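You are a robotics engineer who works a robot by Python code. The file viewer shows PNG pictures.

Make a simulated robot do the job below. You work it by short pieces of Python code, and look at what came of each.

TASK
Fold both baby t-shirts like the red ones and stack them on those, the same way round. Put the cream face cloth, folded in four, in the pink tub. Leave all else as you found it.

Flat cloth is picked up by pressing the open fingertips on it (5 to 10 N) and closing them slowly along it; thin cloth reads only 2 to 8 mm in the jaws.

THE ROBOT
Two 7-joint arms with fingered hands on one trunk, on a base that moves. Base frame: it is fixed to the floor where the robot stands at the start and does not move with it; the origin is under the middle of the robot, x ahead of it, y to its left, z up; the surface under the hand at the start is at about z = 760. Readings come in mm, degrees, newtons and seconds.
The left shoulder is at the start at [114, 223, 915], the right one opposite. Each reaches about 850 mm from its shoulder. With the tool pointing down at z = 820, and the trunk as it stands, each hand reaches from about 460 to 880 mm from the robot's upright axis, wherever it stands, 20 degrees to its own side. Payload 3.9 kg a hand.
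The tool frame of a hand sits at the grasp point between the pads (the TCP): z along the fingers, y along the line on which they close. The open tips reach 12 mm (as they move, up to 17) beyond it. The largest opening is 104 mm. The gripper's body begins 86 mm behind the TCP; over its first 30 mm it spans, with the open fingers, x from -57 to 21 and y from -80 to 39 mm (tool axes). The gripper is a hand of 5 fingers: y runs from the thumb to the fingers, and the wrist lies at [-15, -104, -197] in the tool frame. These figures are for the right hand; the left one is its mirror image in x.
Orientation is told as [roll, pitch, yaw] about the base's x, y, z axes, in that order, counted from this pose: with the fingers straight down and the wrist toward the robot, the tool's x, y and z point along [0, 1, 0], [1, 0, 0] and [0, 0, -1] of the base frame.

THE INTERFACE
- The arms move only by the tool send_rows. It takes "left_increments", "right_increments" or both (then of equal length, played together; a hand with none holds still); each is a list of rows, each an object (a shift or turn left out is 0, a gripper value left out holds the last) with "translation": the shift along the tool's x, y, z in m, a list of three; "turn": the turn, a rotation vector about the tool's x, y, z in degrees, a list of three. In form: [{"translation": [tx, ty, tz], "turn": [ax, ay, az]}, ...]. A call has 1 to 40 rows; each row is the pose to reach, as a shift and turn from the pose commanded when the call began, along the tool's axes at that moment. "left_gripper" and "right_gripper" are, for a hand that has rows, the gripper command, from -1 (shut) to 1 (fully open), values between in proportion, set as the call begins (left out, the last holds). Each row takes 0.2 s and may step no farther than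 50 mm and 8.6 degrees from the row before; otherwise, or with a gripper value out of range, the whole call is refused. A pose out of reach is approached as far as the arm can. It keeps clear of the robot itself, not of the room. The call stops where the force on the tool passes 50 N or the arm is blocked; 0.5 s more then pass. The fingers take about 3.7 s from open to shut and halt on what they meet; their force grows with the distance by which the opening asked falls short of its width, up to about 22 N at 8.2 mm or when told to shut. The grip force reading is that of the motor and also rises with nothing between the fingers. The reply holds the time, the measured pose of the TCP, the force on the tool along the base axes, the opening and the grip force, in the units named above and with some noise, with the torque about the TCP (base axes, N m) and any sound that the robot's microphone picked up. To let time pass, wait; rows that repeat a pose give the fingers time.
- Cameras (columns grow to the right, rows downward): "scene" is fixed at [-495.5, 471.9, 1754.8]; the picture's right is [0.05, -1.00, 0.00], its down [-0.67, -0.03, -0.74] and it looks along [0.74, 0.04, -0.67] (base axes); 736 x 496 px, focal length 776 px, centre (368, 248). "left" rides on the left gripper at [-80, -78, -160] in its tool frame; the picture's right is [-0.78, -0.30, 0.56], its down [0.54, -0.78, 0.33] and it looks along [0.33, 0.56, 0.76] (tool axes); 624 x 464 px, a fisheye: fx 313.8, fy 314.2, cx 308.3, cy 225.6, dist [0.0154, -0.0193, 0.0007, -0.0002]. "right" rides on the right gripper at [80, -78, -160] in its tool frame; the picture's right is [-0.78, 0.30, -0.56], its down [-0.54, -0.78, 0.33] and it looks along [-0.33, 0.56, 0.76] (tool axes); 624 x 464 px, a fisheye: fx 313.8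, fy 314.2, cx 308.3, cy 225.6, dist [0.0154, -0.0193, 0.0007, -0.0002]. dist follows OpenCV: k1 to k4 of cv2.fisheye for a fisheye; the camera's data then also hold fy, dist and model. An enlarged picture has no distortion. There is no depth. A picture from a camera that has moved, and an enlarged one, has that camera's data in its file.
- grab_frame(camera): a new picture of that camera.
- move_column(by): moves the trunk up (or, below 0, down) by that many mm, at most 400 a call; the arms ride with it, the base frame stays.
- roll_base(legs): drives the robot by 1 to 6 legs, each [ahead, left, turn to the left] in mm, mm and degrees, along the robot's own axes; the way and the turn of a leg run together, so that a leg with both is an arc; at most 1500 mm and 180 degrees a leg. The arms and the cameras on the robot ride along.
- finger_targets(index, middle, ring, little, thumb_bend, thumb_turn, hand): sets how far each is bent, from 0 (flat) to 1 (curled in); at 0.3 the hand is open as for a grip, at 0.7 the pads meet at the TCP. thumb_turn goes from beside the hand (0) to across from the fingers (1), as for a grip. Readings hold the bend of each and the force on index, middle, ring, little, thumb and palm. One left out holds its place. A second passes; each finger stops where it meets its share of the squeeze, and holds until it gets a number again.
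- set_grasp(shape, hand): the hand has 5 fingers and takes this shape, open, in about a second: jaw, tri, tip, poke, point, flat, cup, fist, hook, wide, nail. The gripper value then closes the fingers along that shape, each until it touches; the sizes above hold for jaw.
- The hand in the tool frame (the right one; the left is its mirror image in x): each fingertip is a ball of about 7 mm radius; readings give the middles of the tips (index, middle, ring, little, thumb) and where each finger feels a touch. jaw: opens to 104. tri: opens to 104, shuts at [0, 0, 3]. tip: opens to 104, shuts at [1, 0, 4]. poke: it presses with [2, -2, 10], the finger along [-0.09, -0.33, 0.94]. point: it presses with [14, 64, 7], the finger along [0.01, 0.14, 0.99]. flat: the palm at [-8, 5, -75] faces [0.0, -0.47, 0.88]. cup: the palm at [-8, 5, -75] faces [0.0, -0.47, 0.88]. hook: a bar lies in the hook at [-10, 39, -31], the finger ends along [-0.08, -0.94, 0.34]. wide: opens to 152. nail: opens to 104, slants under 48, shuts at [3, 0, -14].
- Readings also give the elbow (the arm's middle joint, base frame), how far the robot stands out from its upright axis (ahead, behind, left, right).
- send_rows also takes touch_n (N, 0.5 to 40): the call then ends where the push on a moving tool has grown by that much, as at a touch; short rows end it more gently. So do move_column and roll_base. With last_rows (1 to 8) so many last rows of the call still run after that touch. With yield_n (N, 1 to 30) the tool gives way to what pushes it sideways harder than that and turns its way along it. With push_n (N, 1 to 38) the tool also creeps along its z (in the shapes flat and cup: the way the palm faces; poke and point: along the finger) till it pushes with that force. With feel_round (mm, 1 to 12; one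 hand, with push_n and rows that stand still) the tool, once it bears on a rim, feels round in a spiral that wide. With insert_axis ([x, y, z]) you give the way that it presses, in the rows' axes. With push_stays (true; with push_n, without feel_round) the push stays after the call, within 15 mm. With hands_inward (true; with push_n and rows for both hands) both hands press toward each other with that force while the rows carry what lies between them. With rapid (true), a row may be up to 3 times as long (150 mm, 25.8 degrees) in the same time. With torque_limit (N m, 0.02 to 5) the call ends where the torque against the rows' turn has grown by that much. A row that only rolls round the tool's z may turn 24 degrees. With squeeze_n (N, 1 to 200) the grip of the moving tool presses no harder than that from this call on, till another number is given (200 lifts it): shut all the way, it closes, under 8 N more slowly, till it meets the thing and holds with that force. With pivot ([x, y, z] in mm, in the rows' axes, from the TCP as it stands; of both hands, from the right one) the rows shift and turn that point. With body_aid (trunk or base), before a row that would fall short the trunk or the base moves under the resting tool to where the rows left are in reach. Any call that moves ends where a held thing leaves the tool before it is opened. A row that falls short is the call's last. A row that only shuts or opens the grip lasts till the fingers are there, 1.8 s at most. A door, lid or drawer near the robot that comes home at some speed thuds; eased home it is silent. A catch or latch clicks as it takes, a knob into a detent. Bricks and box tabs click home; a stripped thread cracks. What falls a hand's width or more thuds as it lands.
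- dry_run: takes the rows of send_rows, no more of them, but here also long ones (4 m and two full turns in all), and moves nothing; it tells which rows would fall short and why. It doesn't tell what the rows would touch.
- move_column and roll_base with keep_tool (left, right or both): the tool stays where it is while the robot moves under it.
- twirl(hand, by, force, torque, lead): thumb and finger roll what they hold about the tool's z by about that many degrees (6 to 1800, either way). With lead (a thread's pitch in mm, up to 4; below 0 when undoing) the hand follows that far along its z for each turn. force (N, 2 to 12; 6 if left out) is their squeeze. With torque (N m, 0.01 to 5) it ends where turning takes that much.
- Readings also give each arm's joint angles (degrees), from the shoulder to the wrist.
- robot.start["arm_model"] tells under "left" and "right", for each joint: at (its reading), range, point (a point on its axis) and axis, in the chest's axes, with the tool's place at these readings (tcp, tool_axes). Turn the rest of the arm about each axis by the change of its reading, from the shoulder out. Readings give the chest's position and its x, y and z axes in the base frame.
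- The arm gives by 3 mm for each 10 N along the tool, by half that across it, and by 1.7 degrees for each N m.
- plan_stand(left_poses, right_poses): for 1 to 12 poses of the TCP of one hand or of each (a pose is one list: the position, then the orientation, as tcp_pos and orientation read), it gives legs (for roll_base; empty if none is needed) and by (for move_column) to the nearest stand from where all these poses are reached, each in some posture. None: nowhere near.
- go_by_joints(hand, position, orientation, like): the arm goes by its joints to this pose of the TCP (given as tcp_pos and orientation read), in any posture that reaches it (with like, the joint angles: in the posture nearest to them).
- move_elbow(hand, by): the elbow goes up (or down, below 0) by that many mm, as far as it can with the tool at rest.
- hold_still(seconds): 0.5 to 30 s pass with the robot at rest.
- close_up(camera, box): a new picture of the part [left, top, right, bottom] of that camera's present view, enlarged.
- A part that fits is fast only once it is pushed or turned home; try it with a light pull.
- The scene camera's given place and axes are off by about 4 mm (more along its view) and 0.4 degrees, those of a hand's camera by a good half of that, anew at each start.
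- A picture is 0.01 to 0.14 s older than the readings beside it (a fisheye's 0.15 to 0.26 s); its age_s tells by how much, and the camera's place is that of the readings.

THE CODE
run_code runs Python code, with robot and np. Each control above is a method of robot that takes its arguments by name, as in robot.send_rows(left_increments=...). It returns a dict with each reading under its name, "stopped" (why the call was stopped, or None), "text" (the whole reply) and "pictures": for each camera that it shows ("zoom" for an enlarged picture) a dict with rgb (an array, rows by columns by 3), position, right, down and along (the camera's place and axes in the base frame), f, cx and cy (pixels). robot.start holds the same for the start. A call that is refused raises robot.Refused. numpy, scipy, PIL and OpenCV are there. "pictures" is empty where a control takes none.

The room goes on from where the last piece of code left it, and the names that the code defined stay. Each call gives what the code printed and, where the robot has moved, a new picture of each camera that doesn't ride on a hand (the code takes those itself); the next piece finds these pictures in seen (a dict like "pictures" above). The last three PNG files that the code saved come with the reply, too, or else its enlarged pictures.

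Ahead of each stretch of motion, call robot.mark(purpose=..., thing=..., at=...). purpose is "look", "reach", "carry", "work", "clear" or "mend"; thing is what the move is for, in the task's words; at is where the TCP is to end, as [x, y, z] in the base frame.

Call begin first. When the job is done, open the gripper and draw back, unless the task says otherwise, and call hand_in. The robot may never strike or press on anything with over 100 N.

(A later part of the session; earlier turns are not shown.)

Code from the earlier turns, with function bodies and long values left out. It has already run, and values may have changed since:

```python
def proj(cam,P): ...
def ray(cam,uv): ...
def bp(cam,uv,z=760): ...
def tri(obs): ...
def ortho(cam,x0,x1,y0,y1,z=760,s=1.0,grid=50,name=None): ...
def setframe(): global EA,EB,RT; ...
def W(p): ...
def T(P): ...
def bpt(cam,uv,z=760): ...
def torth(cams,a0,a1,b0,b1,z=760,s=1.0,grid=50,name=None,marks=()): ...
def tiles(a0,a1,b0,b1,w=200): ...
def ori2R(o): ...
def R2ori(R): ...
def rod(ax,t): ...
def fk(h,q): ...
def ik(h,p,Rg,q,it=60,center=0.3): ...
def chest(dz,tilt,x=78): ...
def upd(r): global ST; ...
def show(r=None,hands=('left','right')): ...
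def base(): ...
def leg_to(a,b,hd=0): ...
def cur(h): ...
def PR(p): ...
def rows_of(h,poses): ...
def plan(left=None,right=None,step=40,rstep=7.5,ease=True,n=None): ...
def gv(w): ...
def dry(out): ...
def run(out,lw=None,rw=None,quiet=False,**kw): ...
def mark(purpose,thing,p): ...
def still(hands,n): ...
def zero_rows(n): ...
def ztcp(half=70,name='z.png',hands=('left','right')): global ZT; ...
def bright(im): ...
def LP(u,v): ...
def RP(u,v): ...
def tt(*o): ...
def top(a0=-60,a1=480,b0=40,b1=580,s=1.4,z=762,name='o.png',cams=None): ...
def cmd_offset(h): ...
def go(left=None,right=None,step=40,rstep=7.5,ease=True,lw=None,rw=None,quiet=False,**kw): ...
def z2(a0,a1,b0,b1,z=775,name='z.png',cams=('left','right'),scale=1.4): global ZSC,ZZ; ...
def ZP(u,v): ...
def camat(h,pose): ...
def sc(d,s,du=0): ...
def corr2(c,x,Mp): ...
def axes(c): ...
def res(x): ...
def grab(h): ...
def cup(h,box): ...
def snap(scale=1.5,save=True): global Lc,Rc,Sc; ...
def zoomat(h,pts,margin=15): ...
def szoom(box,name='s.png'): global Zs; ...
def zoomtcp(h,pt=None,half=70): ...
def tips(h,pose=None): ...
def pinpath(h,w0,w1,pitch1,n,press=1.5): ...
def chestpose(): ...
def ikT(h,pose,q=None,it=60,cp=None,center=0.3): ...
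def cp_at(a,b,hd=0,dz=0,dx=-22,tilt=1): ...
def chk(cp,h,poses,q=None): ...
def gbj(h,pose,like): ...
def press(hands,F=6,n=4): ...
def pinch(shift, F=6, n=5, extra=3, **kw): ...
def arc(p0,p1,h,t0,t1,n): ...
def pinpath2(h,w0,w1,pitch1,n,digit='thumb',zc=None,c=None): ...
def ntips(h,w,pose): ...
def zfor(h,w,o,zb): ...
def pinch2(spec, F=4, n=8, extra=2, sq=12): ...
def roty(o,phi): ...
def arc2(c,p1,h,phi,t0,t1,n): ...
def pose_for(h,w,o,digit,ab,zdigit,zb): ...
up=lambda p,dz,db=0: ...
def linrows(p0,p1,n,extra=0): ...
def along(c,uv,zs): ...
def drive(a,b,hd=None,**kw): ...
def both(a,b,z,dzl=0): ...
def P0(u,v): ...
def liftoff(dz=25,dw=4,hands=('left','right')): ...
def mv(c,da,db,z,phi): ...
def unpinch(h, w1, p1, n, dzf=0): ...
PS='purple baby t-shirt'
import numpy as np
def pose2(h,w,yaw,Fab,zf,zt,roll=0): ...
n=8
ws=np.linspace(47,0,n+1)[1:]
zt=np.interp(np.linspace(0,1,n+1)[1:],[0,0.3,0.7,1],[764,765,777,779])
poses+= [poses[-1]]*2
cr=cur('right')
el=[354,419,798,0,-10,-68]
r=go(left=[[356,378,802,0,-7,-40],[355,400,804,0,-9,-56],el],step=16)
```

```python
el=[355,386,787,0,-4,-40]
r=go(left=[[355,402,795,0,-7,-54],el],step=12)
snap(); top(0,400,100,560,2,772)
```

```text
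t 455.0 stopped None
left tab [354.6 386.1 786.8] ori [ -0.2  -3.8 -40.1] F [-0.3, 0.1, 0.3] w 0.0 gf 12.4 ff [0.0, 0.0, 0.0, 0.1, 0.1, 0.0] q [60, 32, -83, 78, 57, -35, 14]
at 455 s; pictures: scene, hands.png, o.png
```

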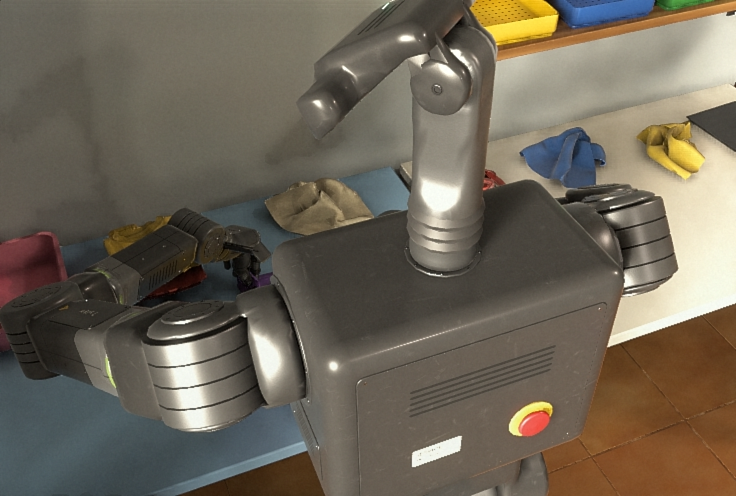

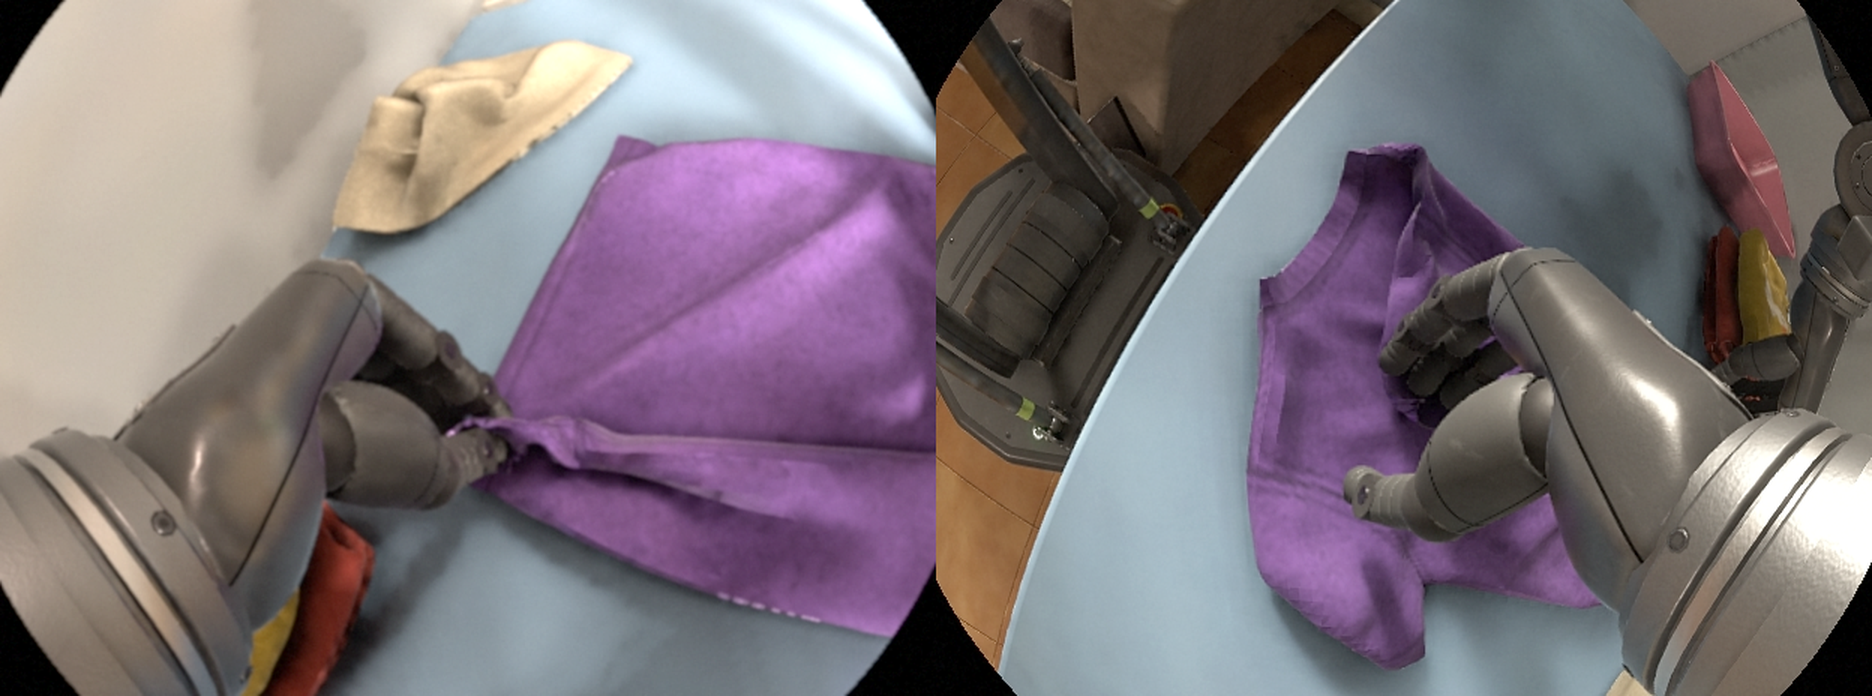

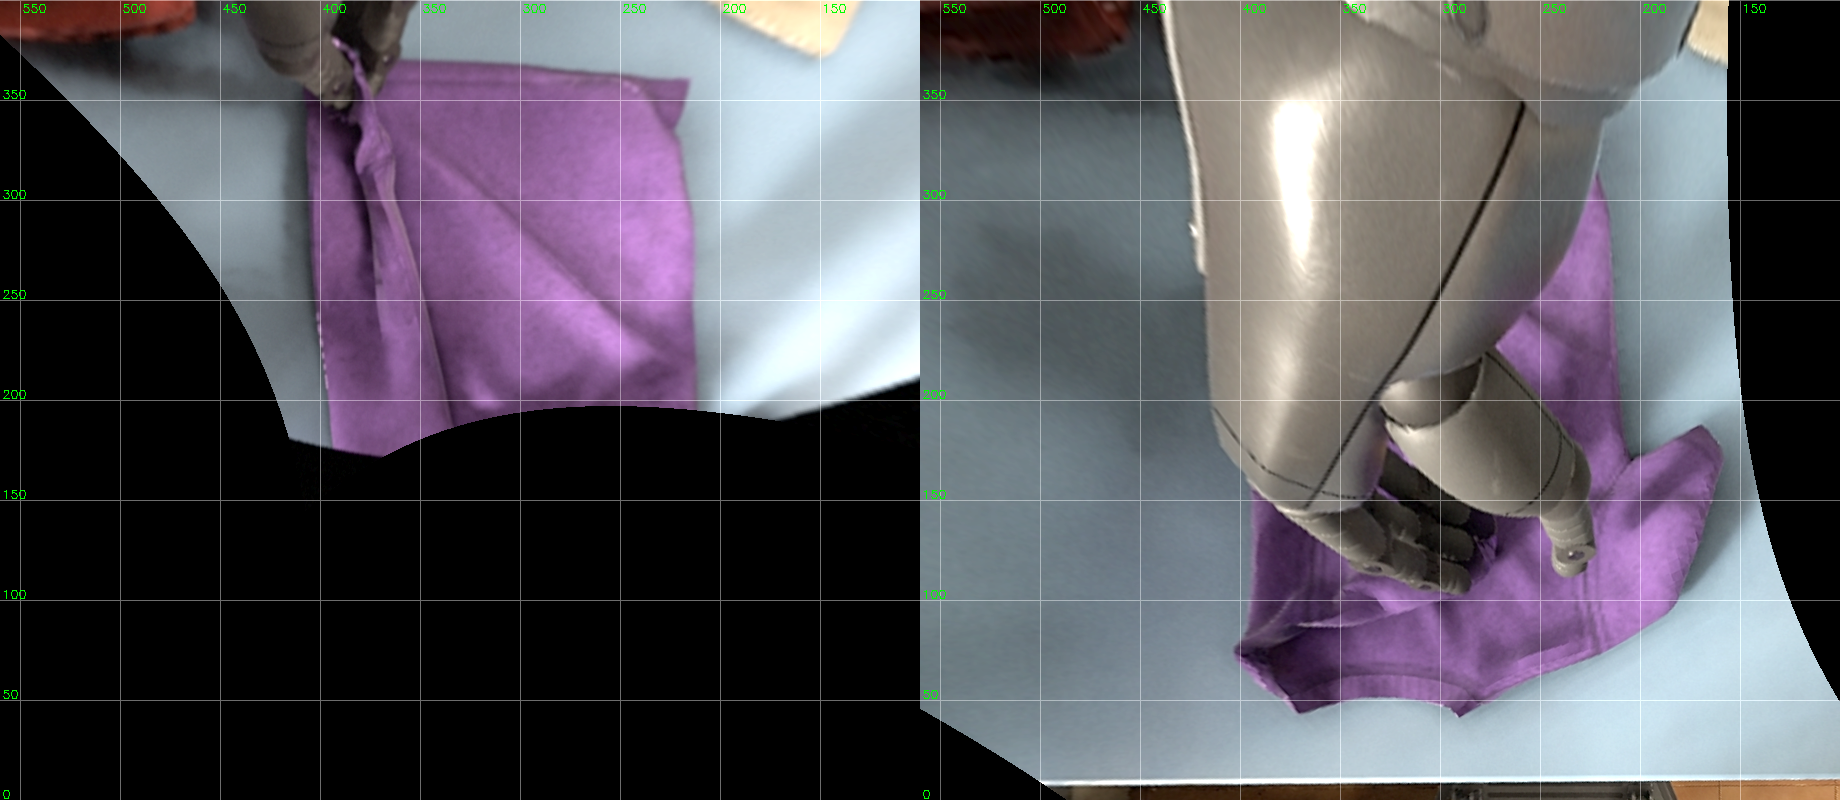

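```python
cl,cr=cur('left'),cur('right')
l1=np.array([366,348,785,0,-13,-48.]); r1=cr+np.array([0,-24,2,0,0,0])
mark('clear',PS,up(l1,60))
r=run({'left':linrows(cl,l1,6),'right':linrows(cr,r1,6)},lw=26,rw=42,quiet=True)
r=go(left=[up(l1,25),[320,385,860,0,-4,-70],[250,390,875,0,0,-85]],right=[up(r1,28),[150,205,855,0,4,88],[235,195,865,0,0,88]],lw=44,rw=46)
snap(); top(0,400,100,560,2,772)
```

```text
t 459.3 stopped None
left tab [249.9 390.3 876. ] ori [ -0.3  -0.2 -84.9] F [-0.1, 0.0, 0.4] w 41.8 gf 0.0 ff [0.0, 0.1, 0.0, 0.0, 0.0, 0.0] q [71, 41, -85, 94, 98, -52, -41]
right tab [234.6 195.1 865.8] ori [-0.1  0.2 88.1] F [0.0, 0.2, -0.1] w 45.0 gf 0.1 ff [0.1, 0.1, 0.0, 0.0, 0.0, 0.0] q [59, 42, -70, 96, 92, -62, -45]
at 459 s; pictures: scene, hands.png, o.png
```

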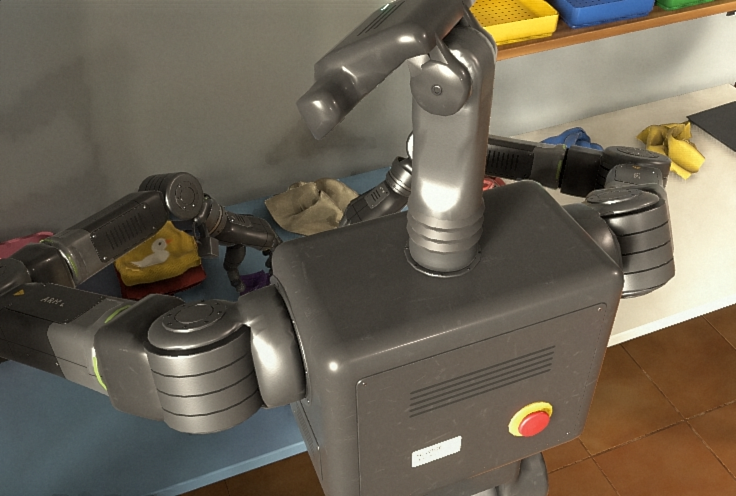

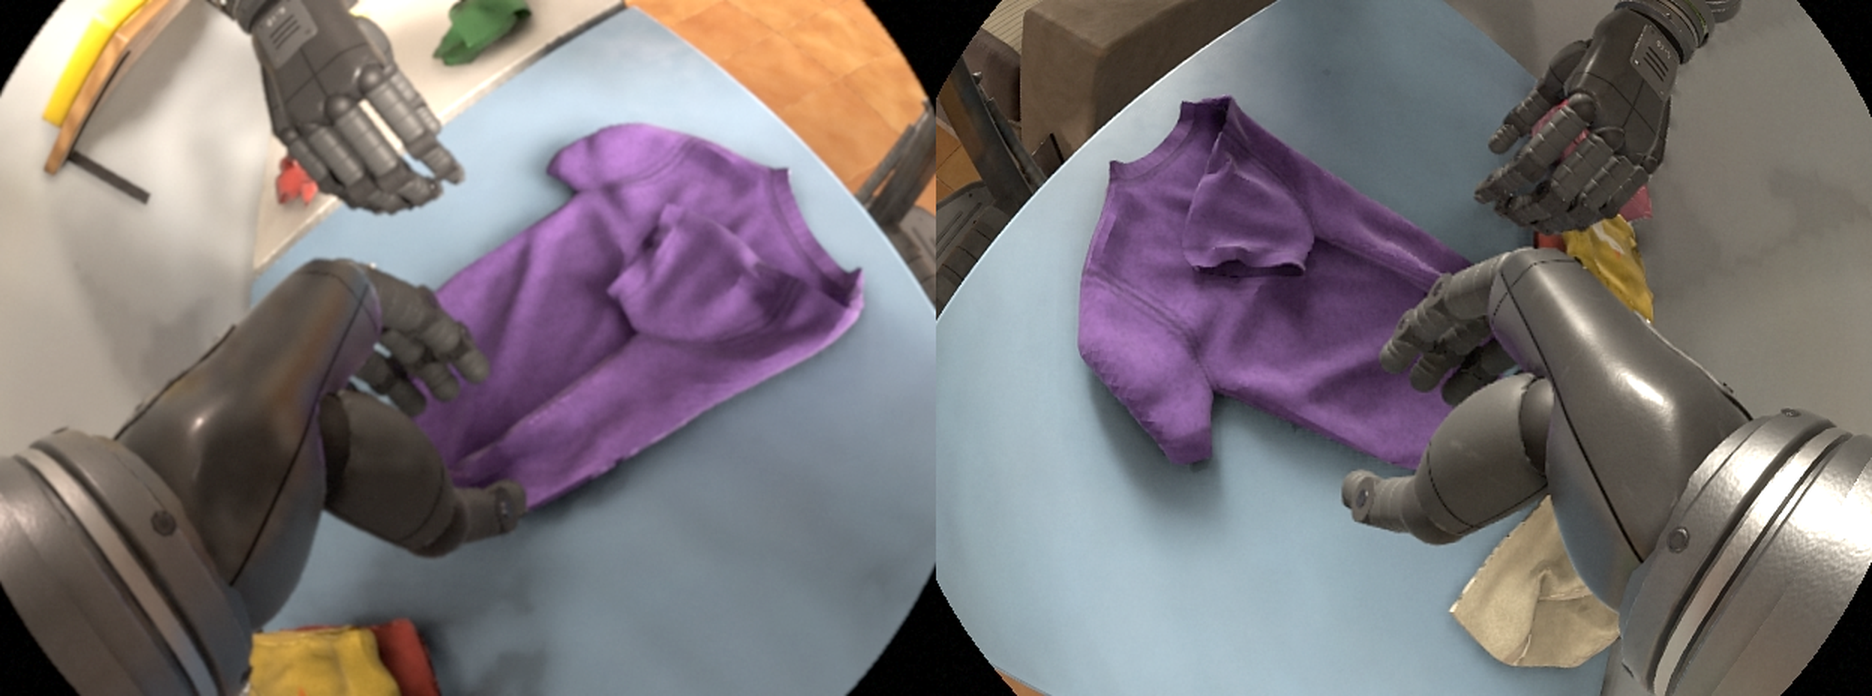

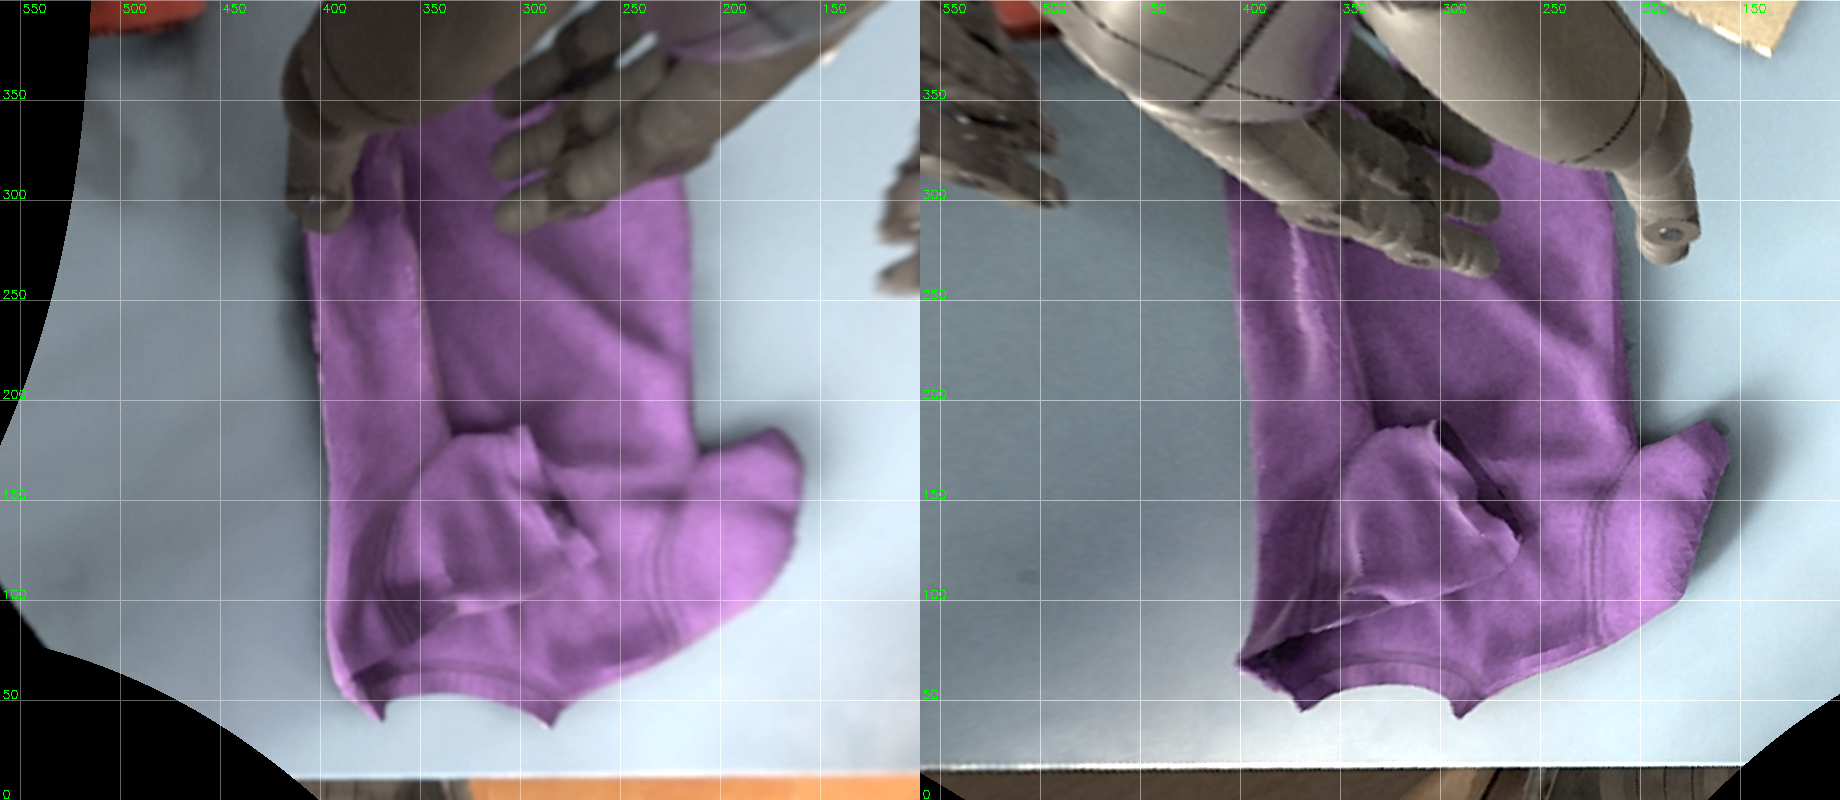

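```python
z2(70,210,130,250,772,name='z.png')
```

```text
at 459 s; pictures: z.png
```

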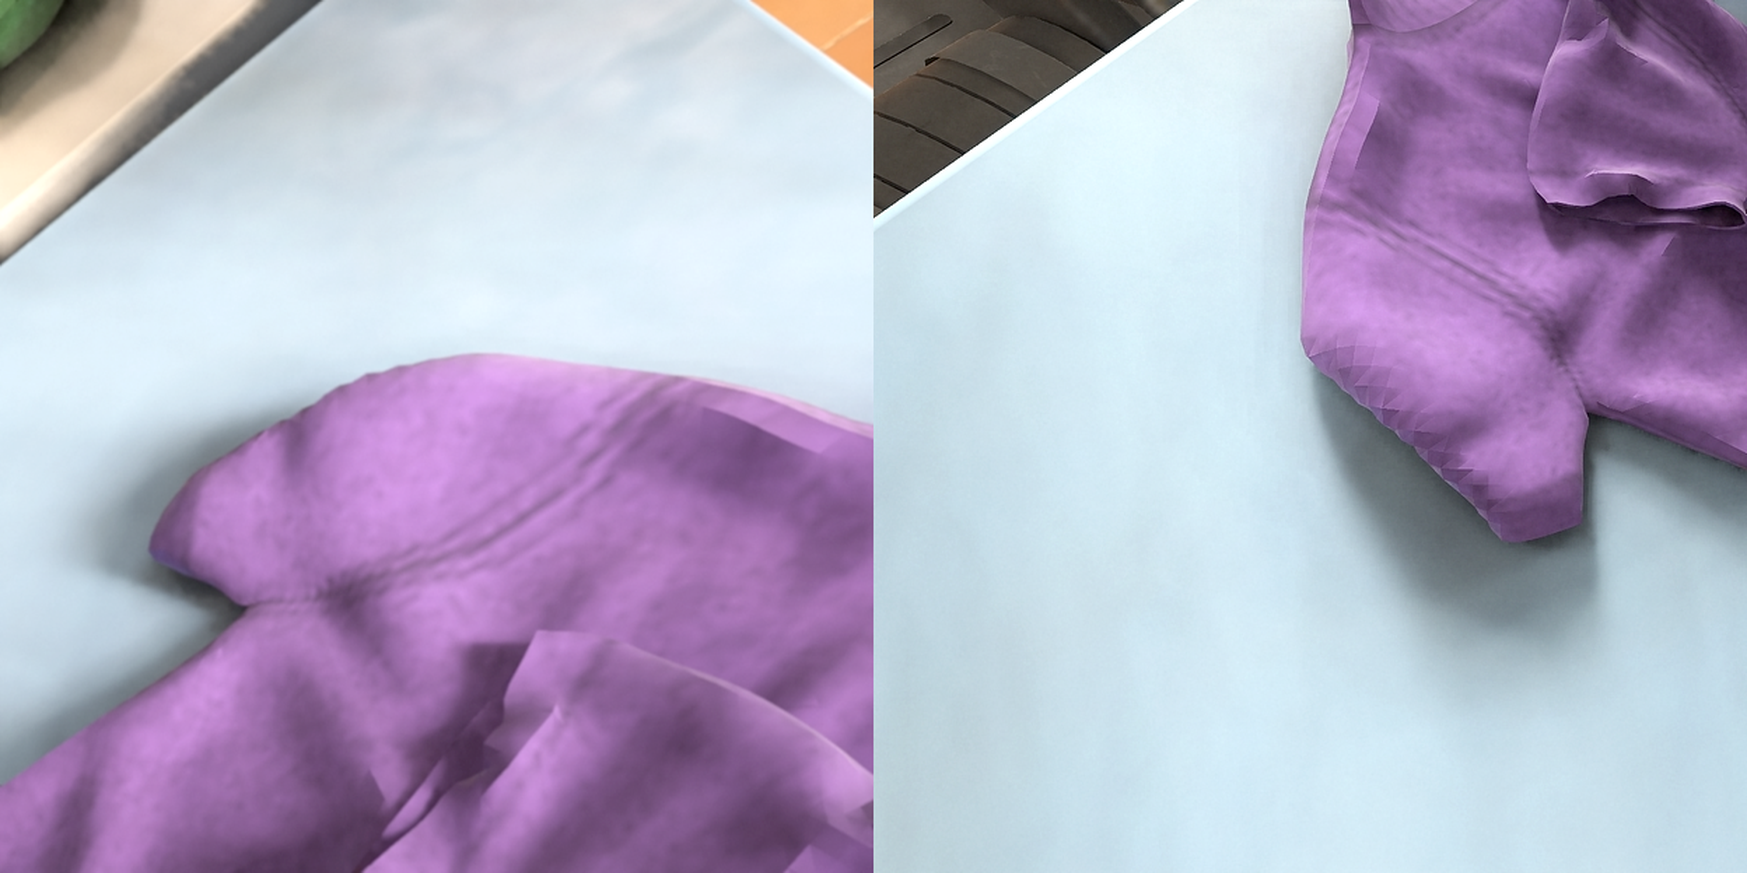

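```python
pr=pose_for('right',46,[0,-4,90],'fingers',(330,255),'thumb',768)
pl=pose_for('left',46,[0,4,-92],'thumb',(128,202),'fingers',768)
print(np.round(pl,1),np.round(pr,1))
print(np.round(ntips('left',46,pl)));print(np.round(ntips('right',46,pr)))
Lw=[[160,350,875,0,2,-88],[130,230,850,0,4,-92],up(pl,35),pl]
Rw=[[290,205,860,0,-2,89],up(pr,60),up(pr,30),pr]
P=plan(left=Lw,right=Rw)
print(dry(P))
```

```text
[126.9 171.4 781.1   0.    4.  -92. ] [327.5 224.8 780.1   0.   -4.   90. ]
[[120. 142. 775.]
 [137. 141. 775.]
 [153. 140. 779.]
 [169. 137. 791.]
 [128. 202. 780.]]
[[322. 255. 778.]
 [338. 255. 778.]
 [355. 256. 782.]
 [370. 256. 794.]
 [328. 195. 775.]]
every row is in reach
left fingertips at the last pose, as now bent (base frame): [[387.0, 424.0, 774.0], [403.0, 431.0, 774.0], [419.0, 436.0, 777.0], [434.0, 440.0, 790.0], [370.0, 481.0, 779.0]]
right fingertips at the last pose, as now bent (base frame): [[524.0, 610.0, 778.0], [540.0, 617.0, 778.0], [554.0, 624.0, 782.0], [568.0, 631.0, 795.0], [554.0, 558.0, 775.0]]
at 459 s; pictures: scene
```

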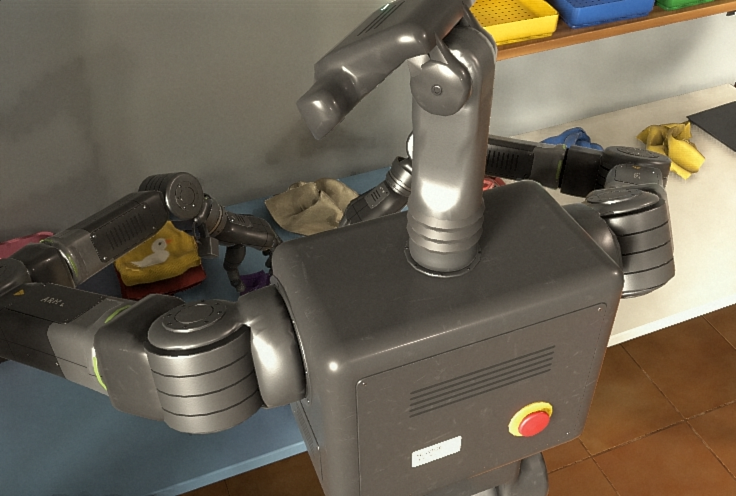

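```python
pr[0]+=9
Rw=[[295,208,860,0,-2,89],up(pr,60),up(pr,30),pr]
mark('reach',PS,pl)
r=go(left=Lw,right=Rw,lw=46,rw=46)
ztcp(70)
```

```text
t 462.7 stopped None
left tab [126.5 171.7 780.2] ori [ -0.1   4.  -92.1] F [-0.2, 0.1, 0.3] w 44.3 gf 0.1 ff [0.1, 0.0, 0.0, 0.0, 0.0, 0.0] q [63, 9, -97, 90, 67, -47, -9]
right tab [337.  224.3 779.6] ori [ 0.2 -4.  89.9] F [-0.1, 0.2, 0.1] w 45.0 gf 0.1 ff [0.1, 0.1, 0.0, 0.0, 0.0, 0.1] q [58, 19, -65, 51, 98, -64, -76]
at 463 s; pictures: scene, z.png
```

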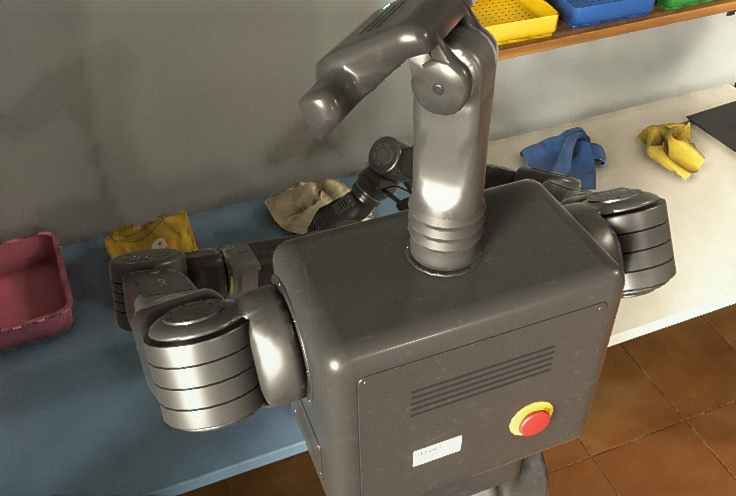

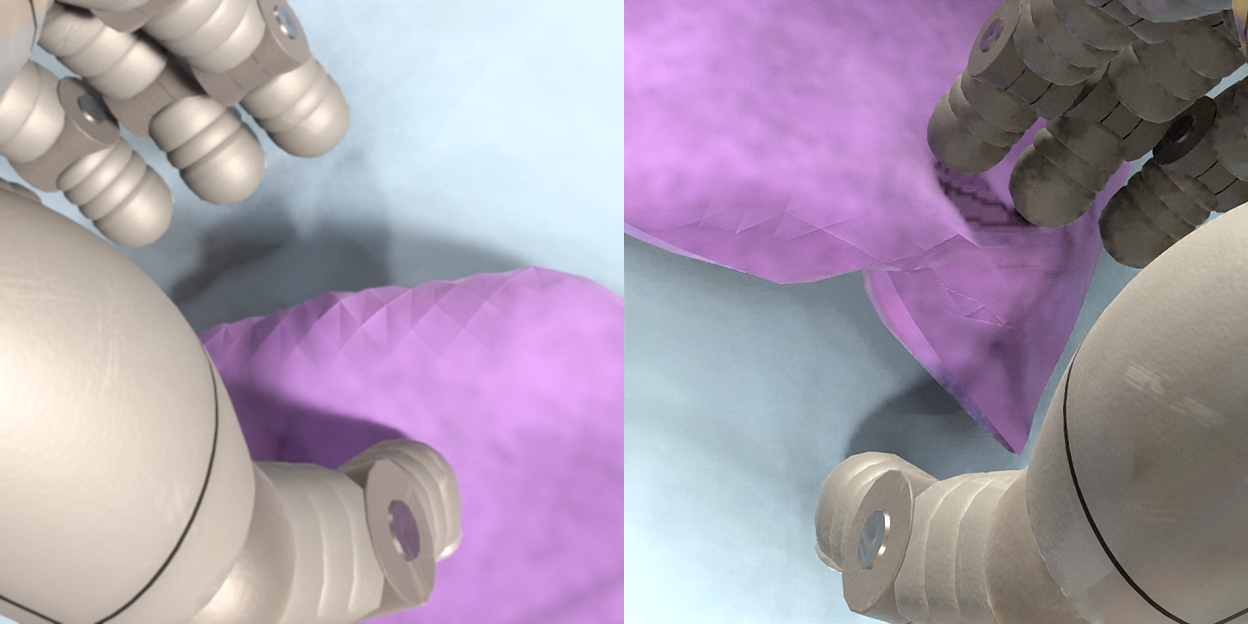

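```python
mark('work',PS,cur('left'))
r=press(['left','right'],F=5,n=4)
show(r)
r=pinch2({'right':('fingers',-16),'left':('thumb',8)},F=4,n=8,extra=2,sq=14)
ztcp(70)
```

```text
t 464.1 stopped None
left tab [126.8 172.4 774.3] ori [ -0.1   3.8 -92.1] F [-0.4, 0.1, 3.4] w 45.0 gf 0.0 ff [3.1, 0.1, 0.0, 0.1, 0.1, 0.1] q [62, 9, -97, 89, 67, -46, -10]
right tab [336.8 225.2 773.8] ori [ 0.2 -3.8 89.8] F [-0.3, -0.4, 6.0] w 45.7 gf 0.1 ff [0.0, 0.1, 0.0, 0.0, 5.8, 0.1] q [57, 18, -65, 49, 98, -64, -77]
t 466.6 stopped None
right tab [337.  252.2 776.4] ori [  0.  -16.5  89.8] F [0.8, 0.0, 3.8] w 0.0 gf 13.7 ff [0.1, 0.1, 0.0, 0.1, 3.4, 0.0] q [53, 16, -57, 43, 107, -65, -88]
left tab [127.3 193.2 773.6] ori [  0.1   8.1 -92. ] F [0.1, 0.4, 2.5] w 0.0 gf 14.3 ff [0.4, 0.1, 0.0, 0.1, 0.1, 0.0] q [64, 10, -98, 91, 66, -50, -8]
at 467 s; pictures: scene, z.png
```

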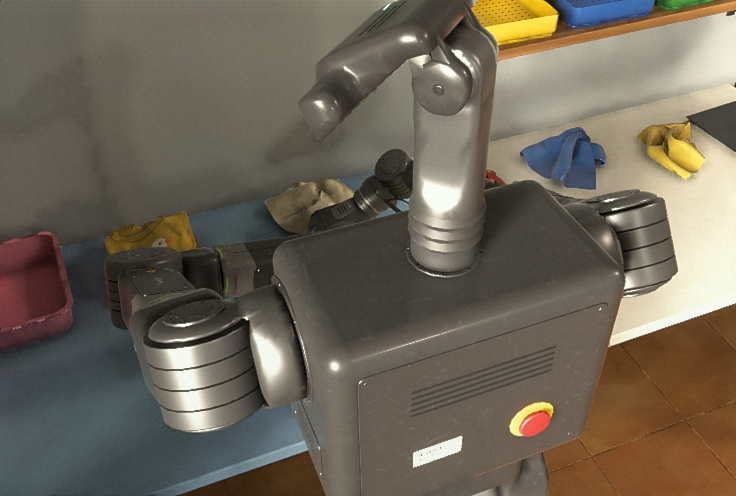

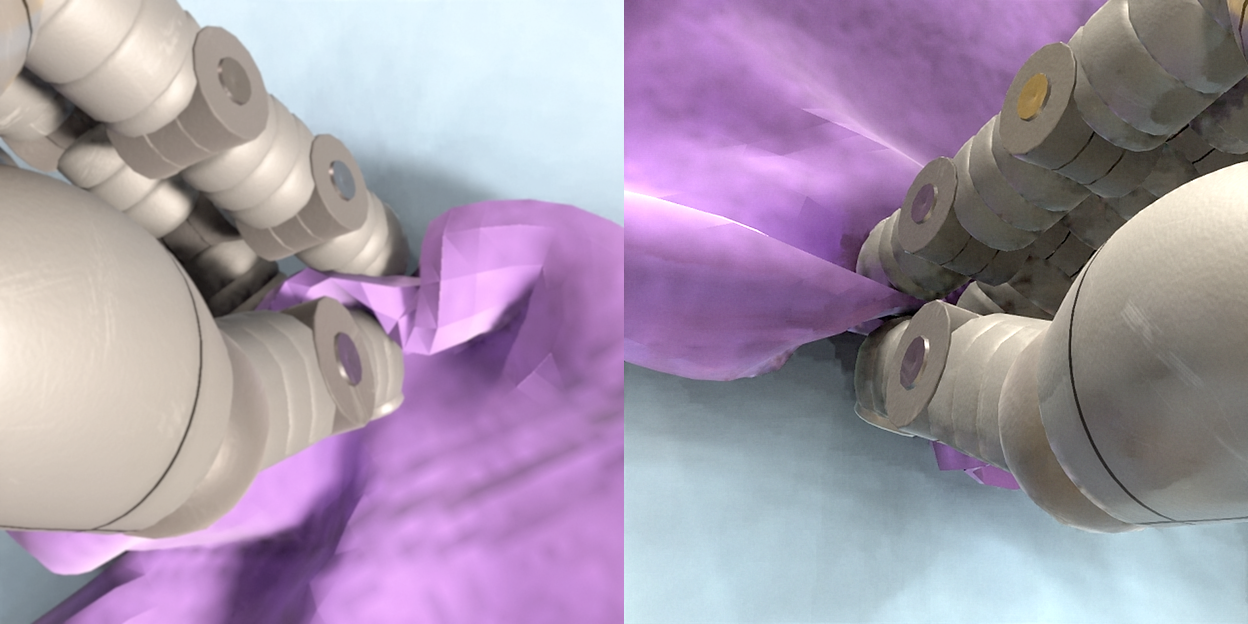

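```python
cl,cr=cur('left'),cur('right')
el=np.array([124,292,791,0,2,-90.]); er=np.array([338,288,787,0,-8,90.])
Lw=arc(cl,el,32,0,1,8); Rw=arc(cr,er,13,0,1,8)
mark('work',PS,el)
r=go(left=Lw,right=Rw,step=22)
snap(); top(0,400,100,560,2,772)
```

```text
t 469.7 stopped None
left tab [124.5 291.7 790.5] ori [ -0.2   2.4 -90.3] F [-0.3, 0.1, 0.6] w 0.0 gf 14.8 ff [0.0, 0.1, 0.0, 0.1, 0.0, 0.0] q [63, 31, -96, 106, 68, -44, -14]
right tab [337.8 288.4 785.5] ori [ 0.  -7.8 90. ] F [-0.1, 0.2, 0.2] w 0.0 gf 14.1 ff [0.0, 0.0, 0.0, 0.0, 0.1, 0.1] q [57, 12, -63, 48, 98, -62, -75]
at 470 s; pictures: scene, hands.png, o.png
```

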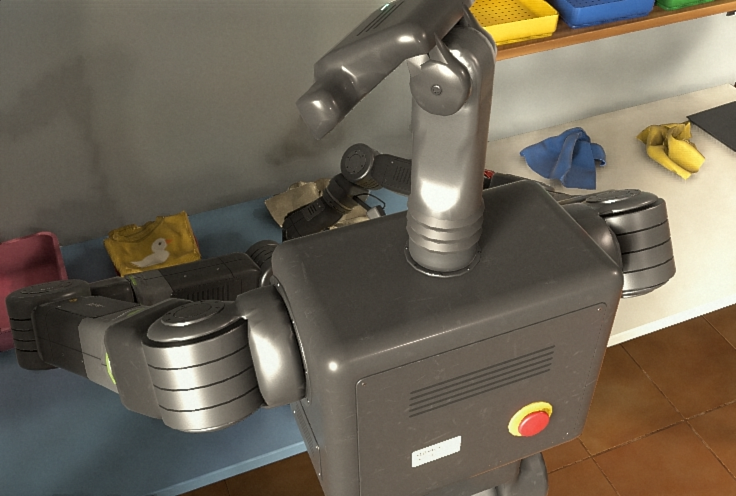

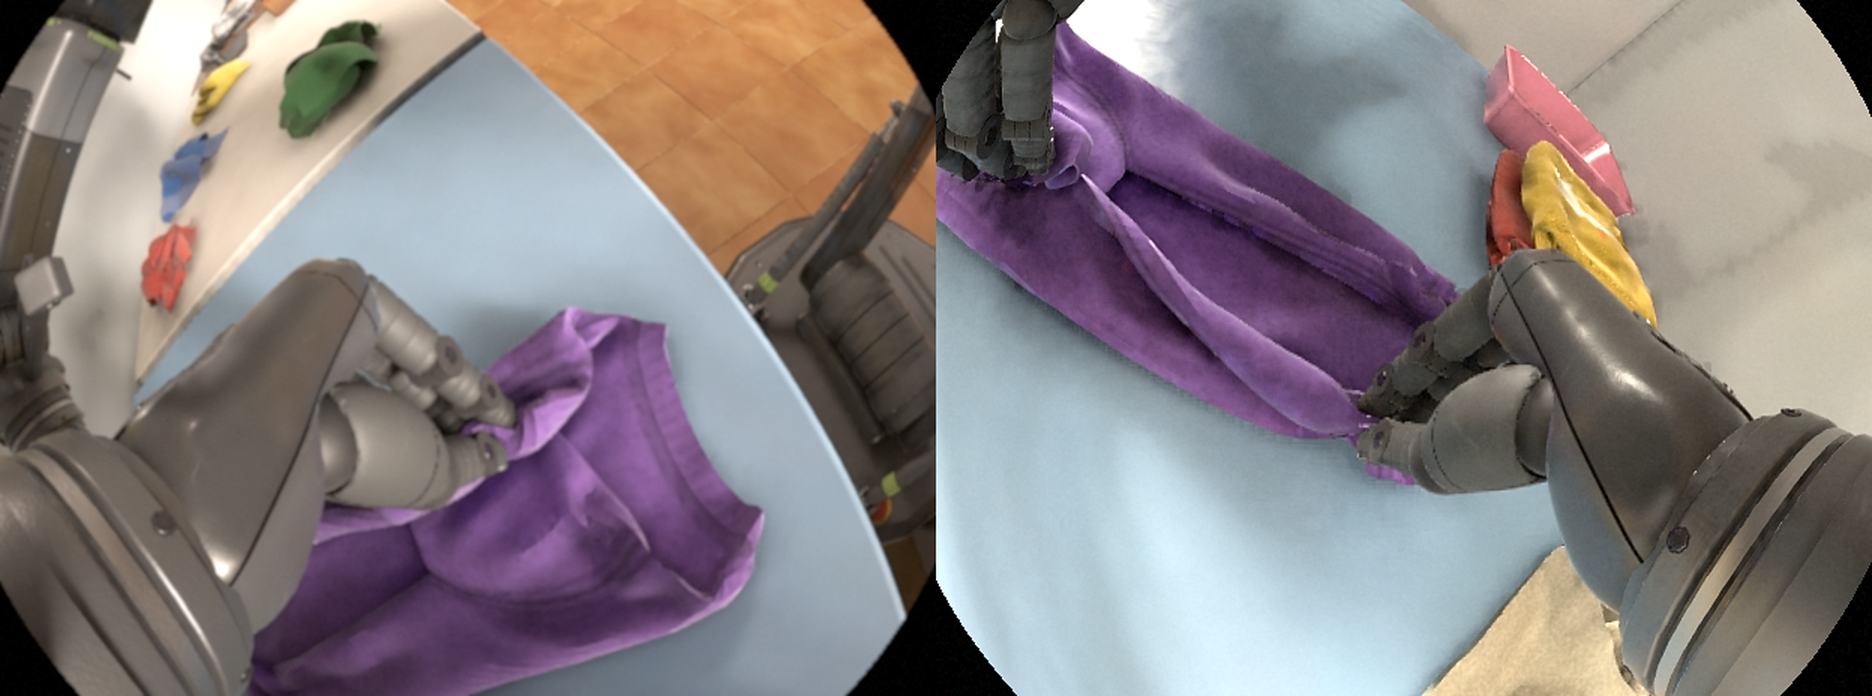

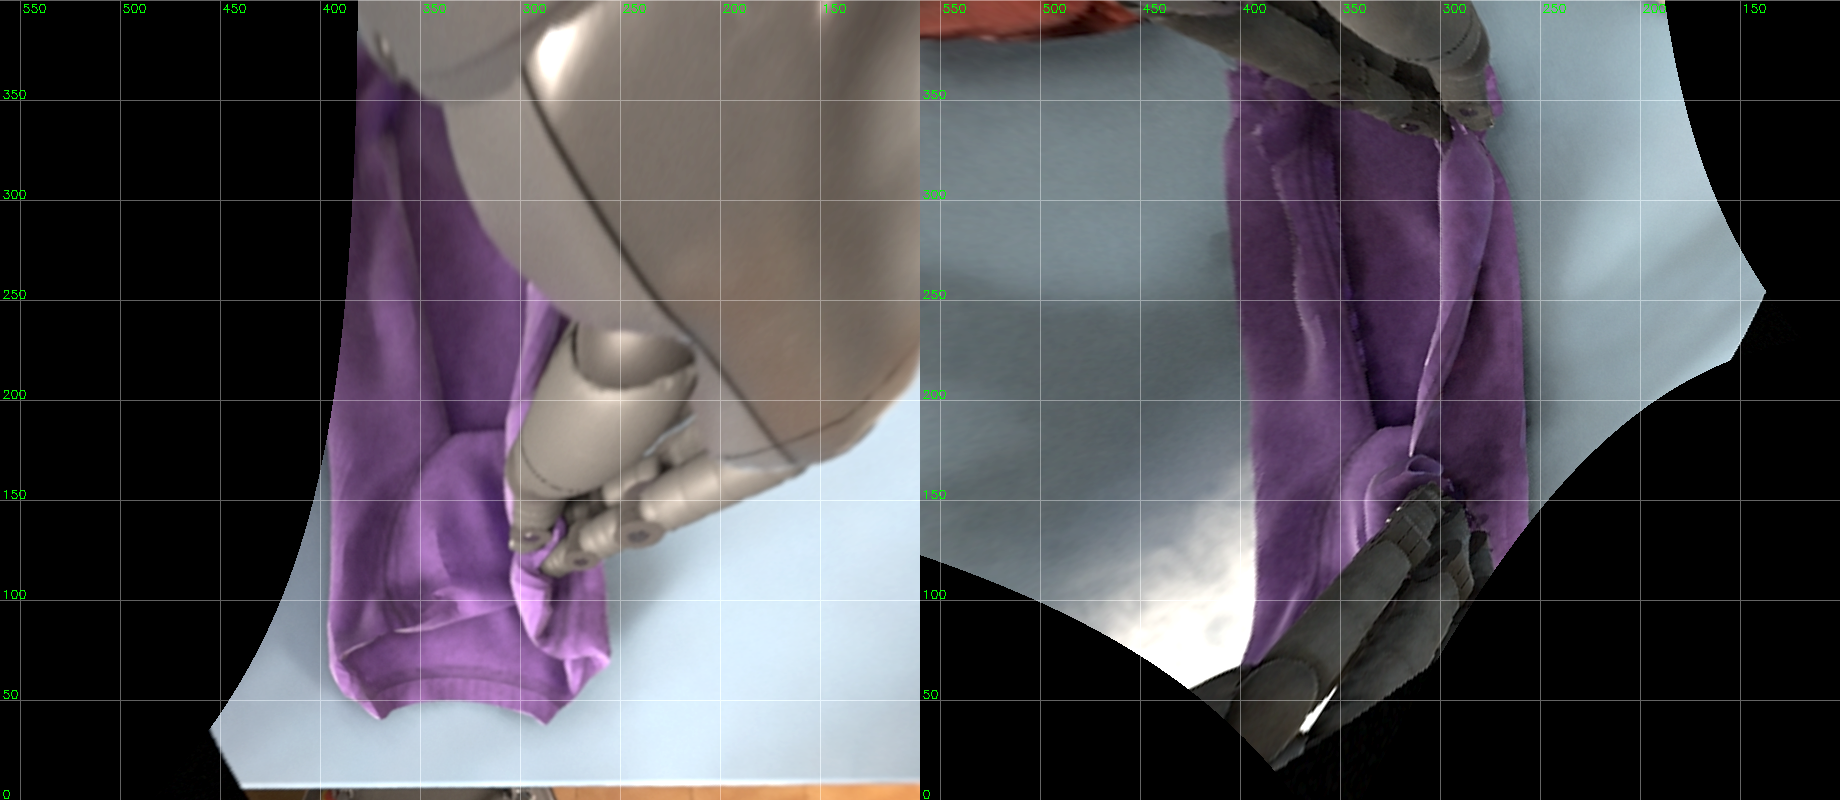

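```python
cl,cr=cur('left'),cur('right')
l1=np.array([128,350,792,0,10,-90.]); r1=np.array([350,325,785,0,-12,84.])
mark('clear',PS,up(l1,60))
r=run({'left':linrows(cl,l1,7),'right':linrows(cr,r1,7)},lw=30,rw=26,quiet=True)
r=go(left=[up(l1,28),[140,385,860,-2,0,-70]],right=[up(r1,25),[290,270,860,0,-4,72]],lw=42,rw=42)
snap(); top(0,400,100,560,2,772)
```

```text
t 473.7 stopped None
left tab [140.6 384.6 860.1] ori [ -2.   -0.1 -69.9] F [-0.3, -0.1, 0.4] w 41.0 gf 0.1 ff [0.0, 0.1, 0.0, 0.0, 0.0, 0.1] q [65, 52, -90, 121, 66, -44, 3]
right tab [289.1 269.3 859.7] ori [-0.2 -4.2 71.9] F [0.0, -0.1, 0.1] w 41.4 gf 0.1 ff [0.0, 0.1, 0.0, 0.0, 0.0, 0.1] q [58, 31, -70, 88, 79, -52, -26]
at 474 s; pictures: scene, hands.png, o.png
```

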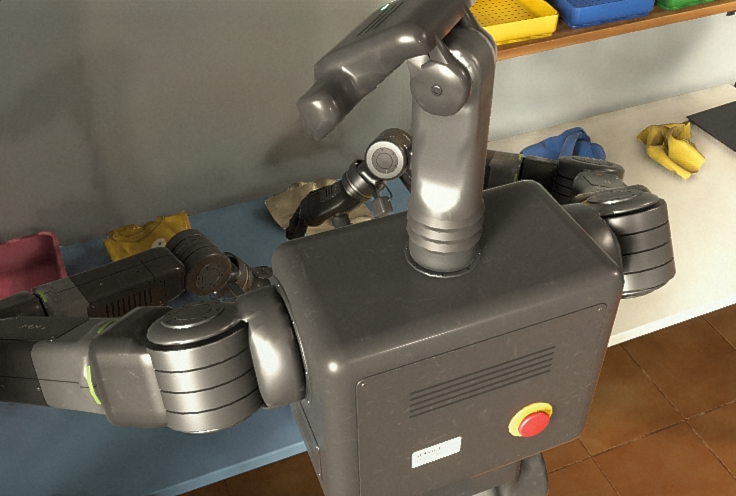

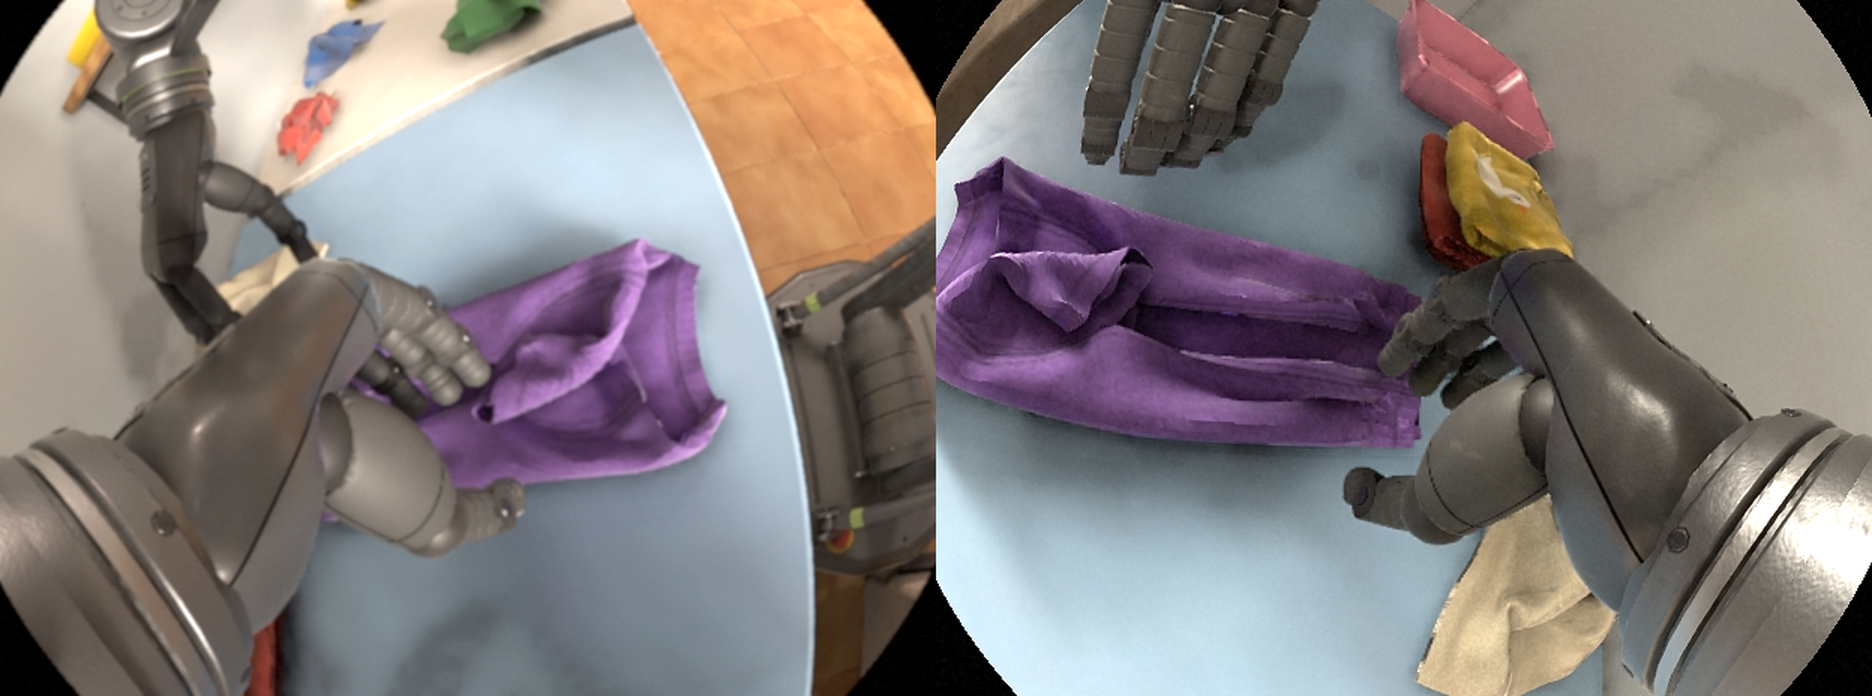

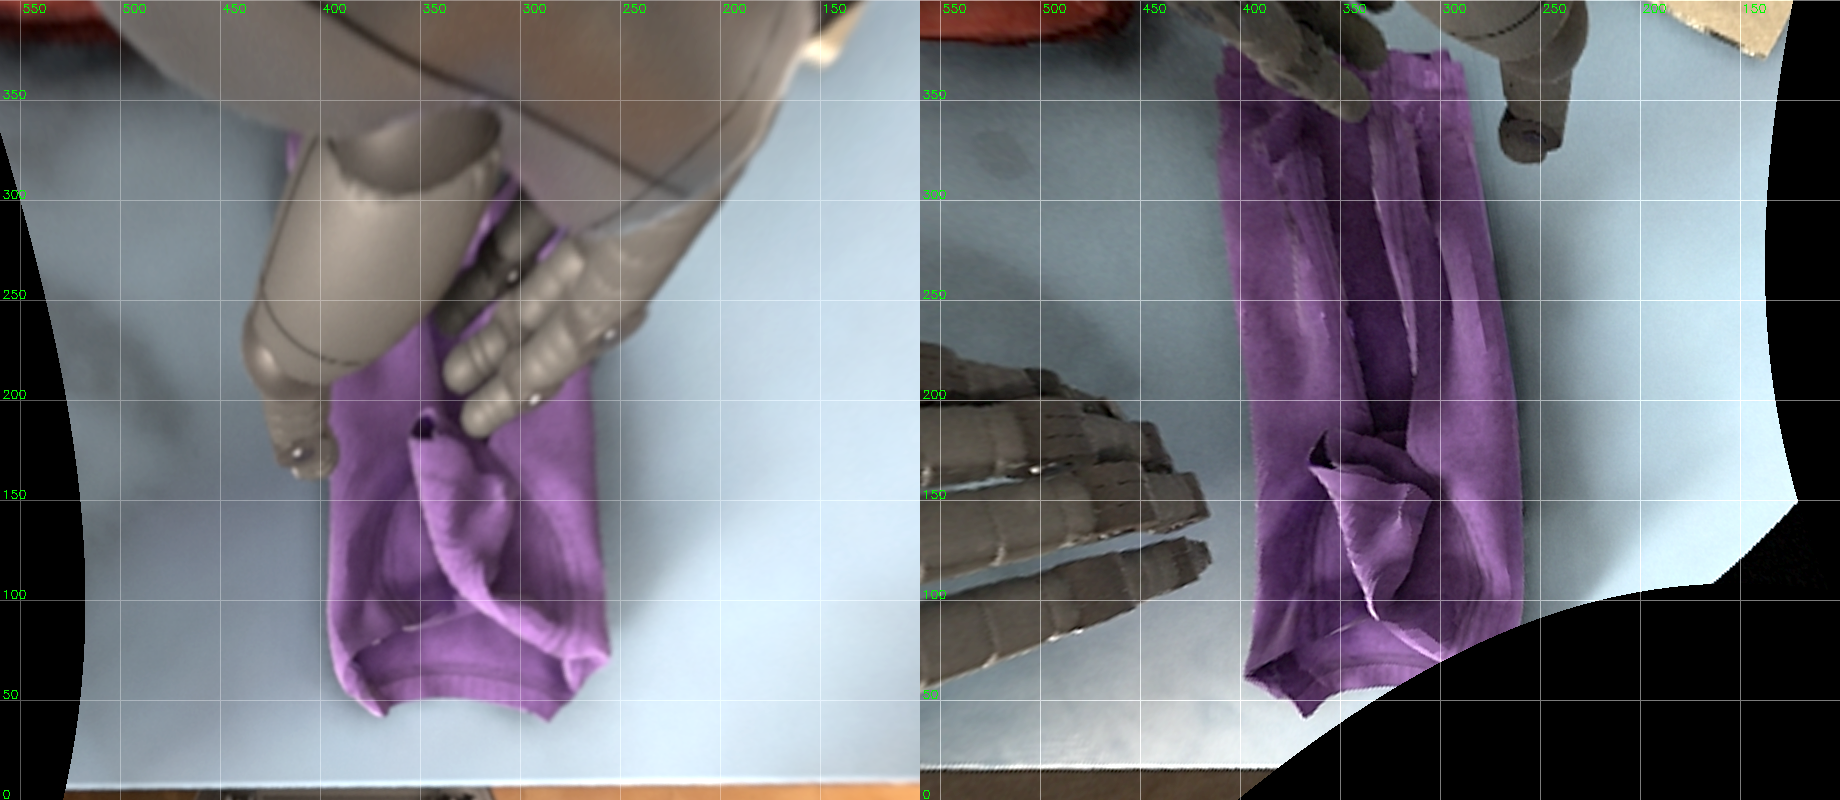

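```python
z2(60,210,270,400,782,name='z.png')
z2(230,390,260,420,772,name='z3.png',cams=('right',))
```

```text
at 474 s; pictures: z.png, z3.png
```

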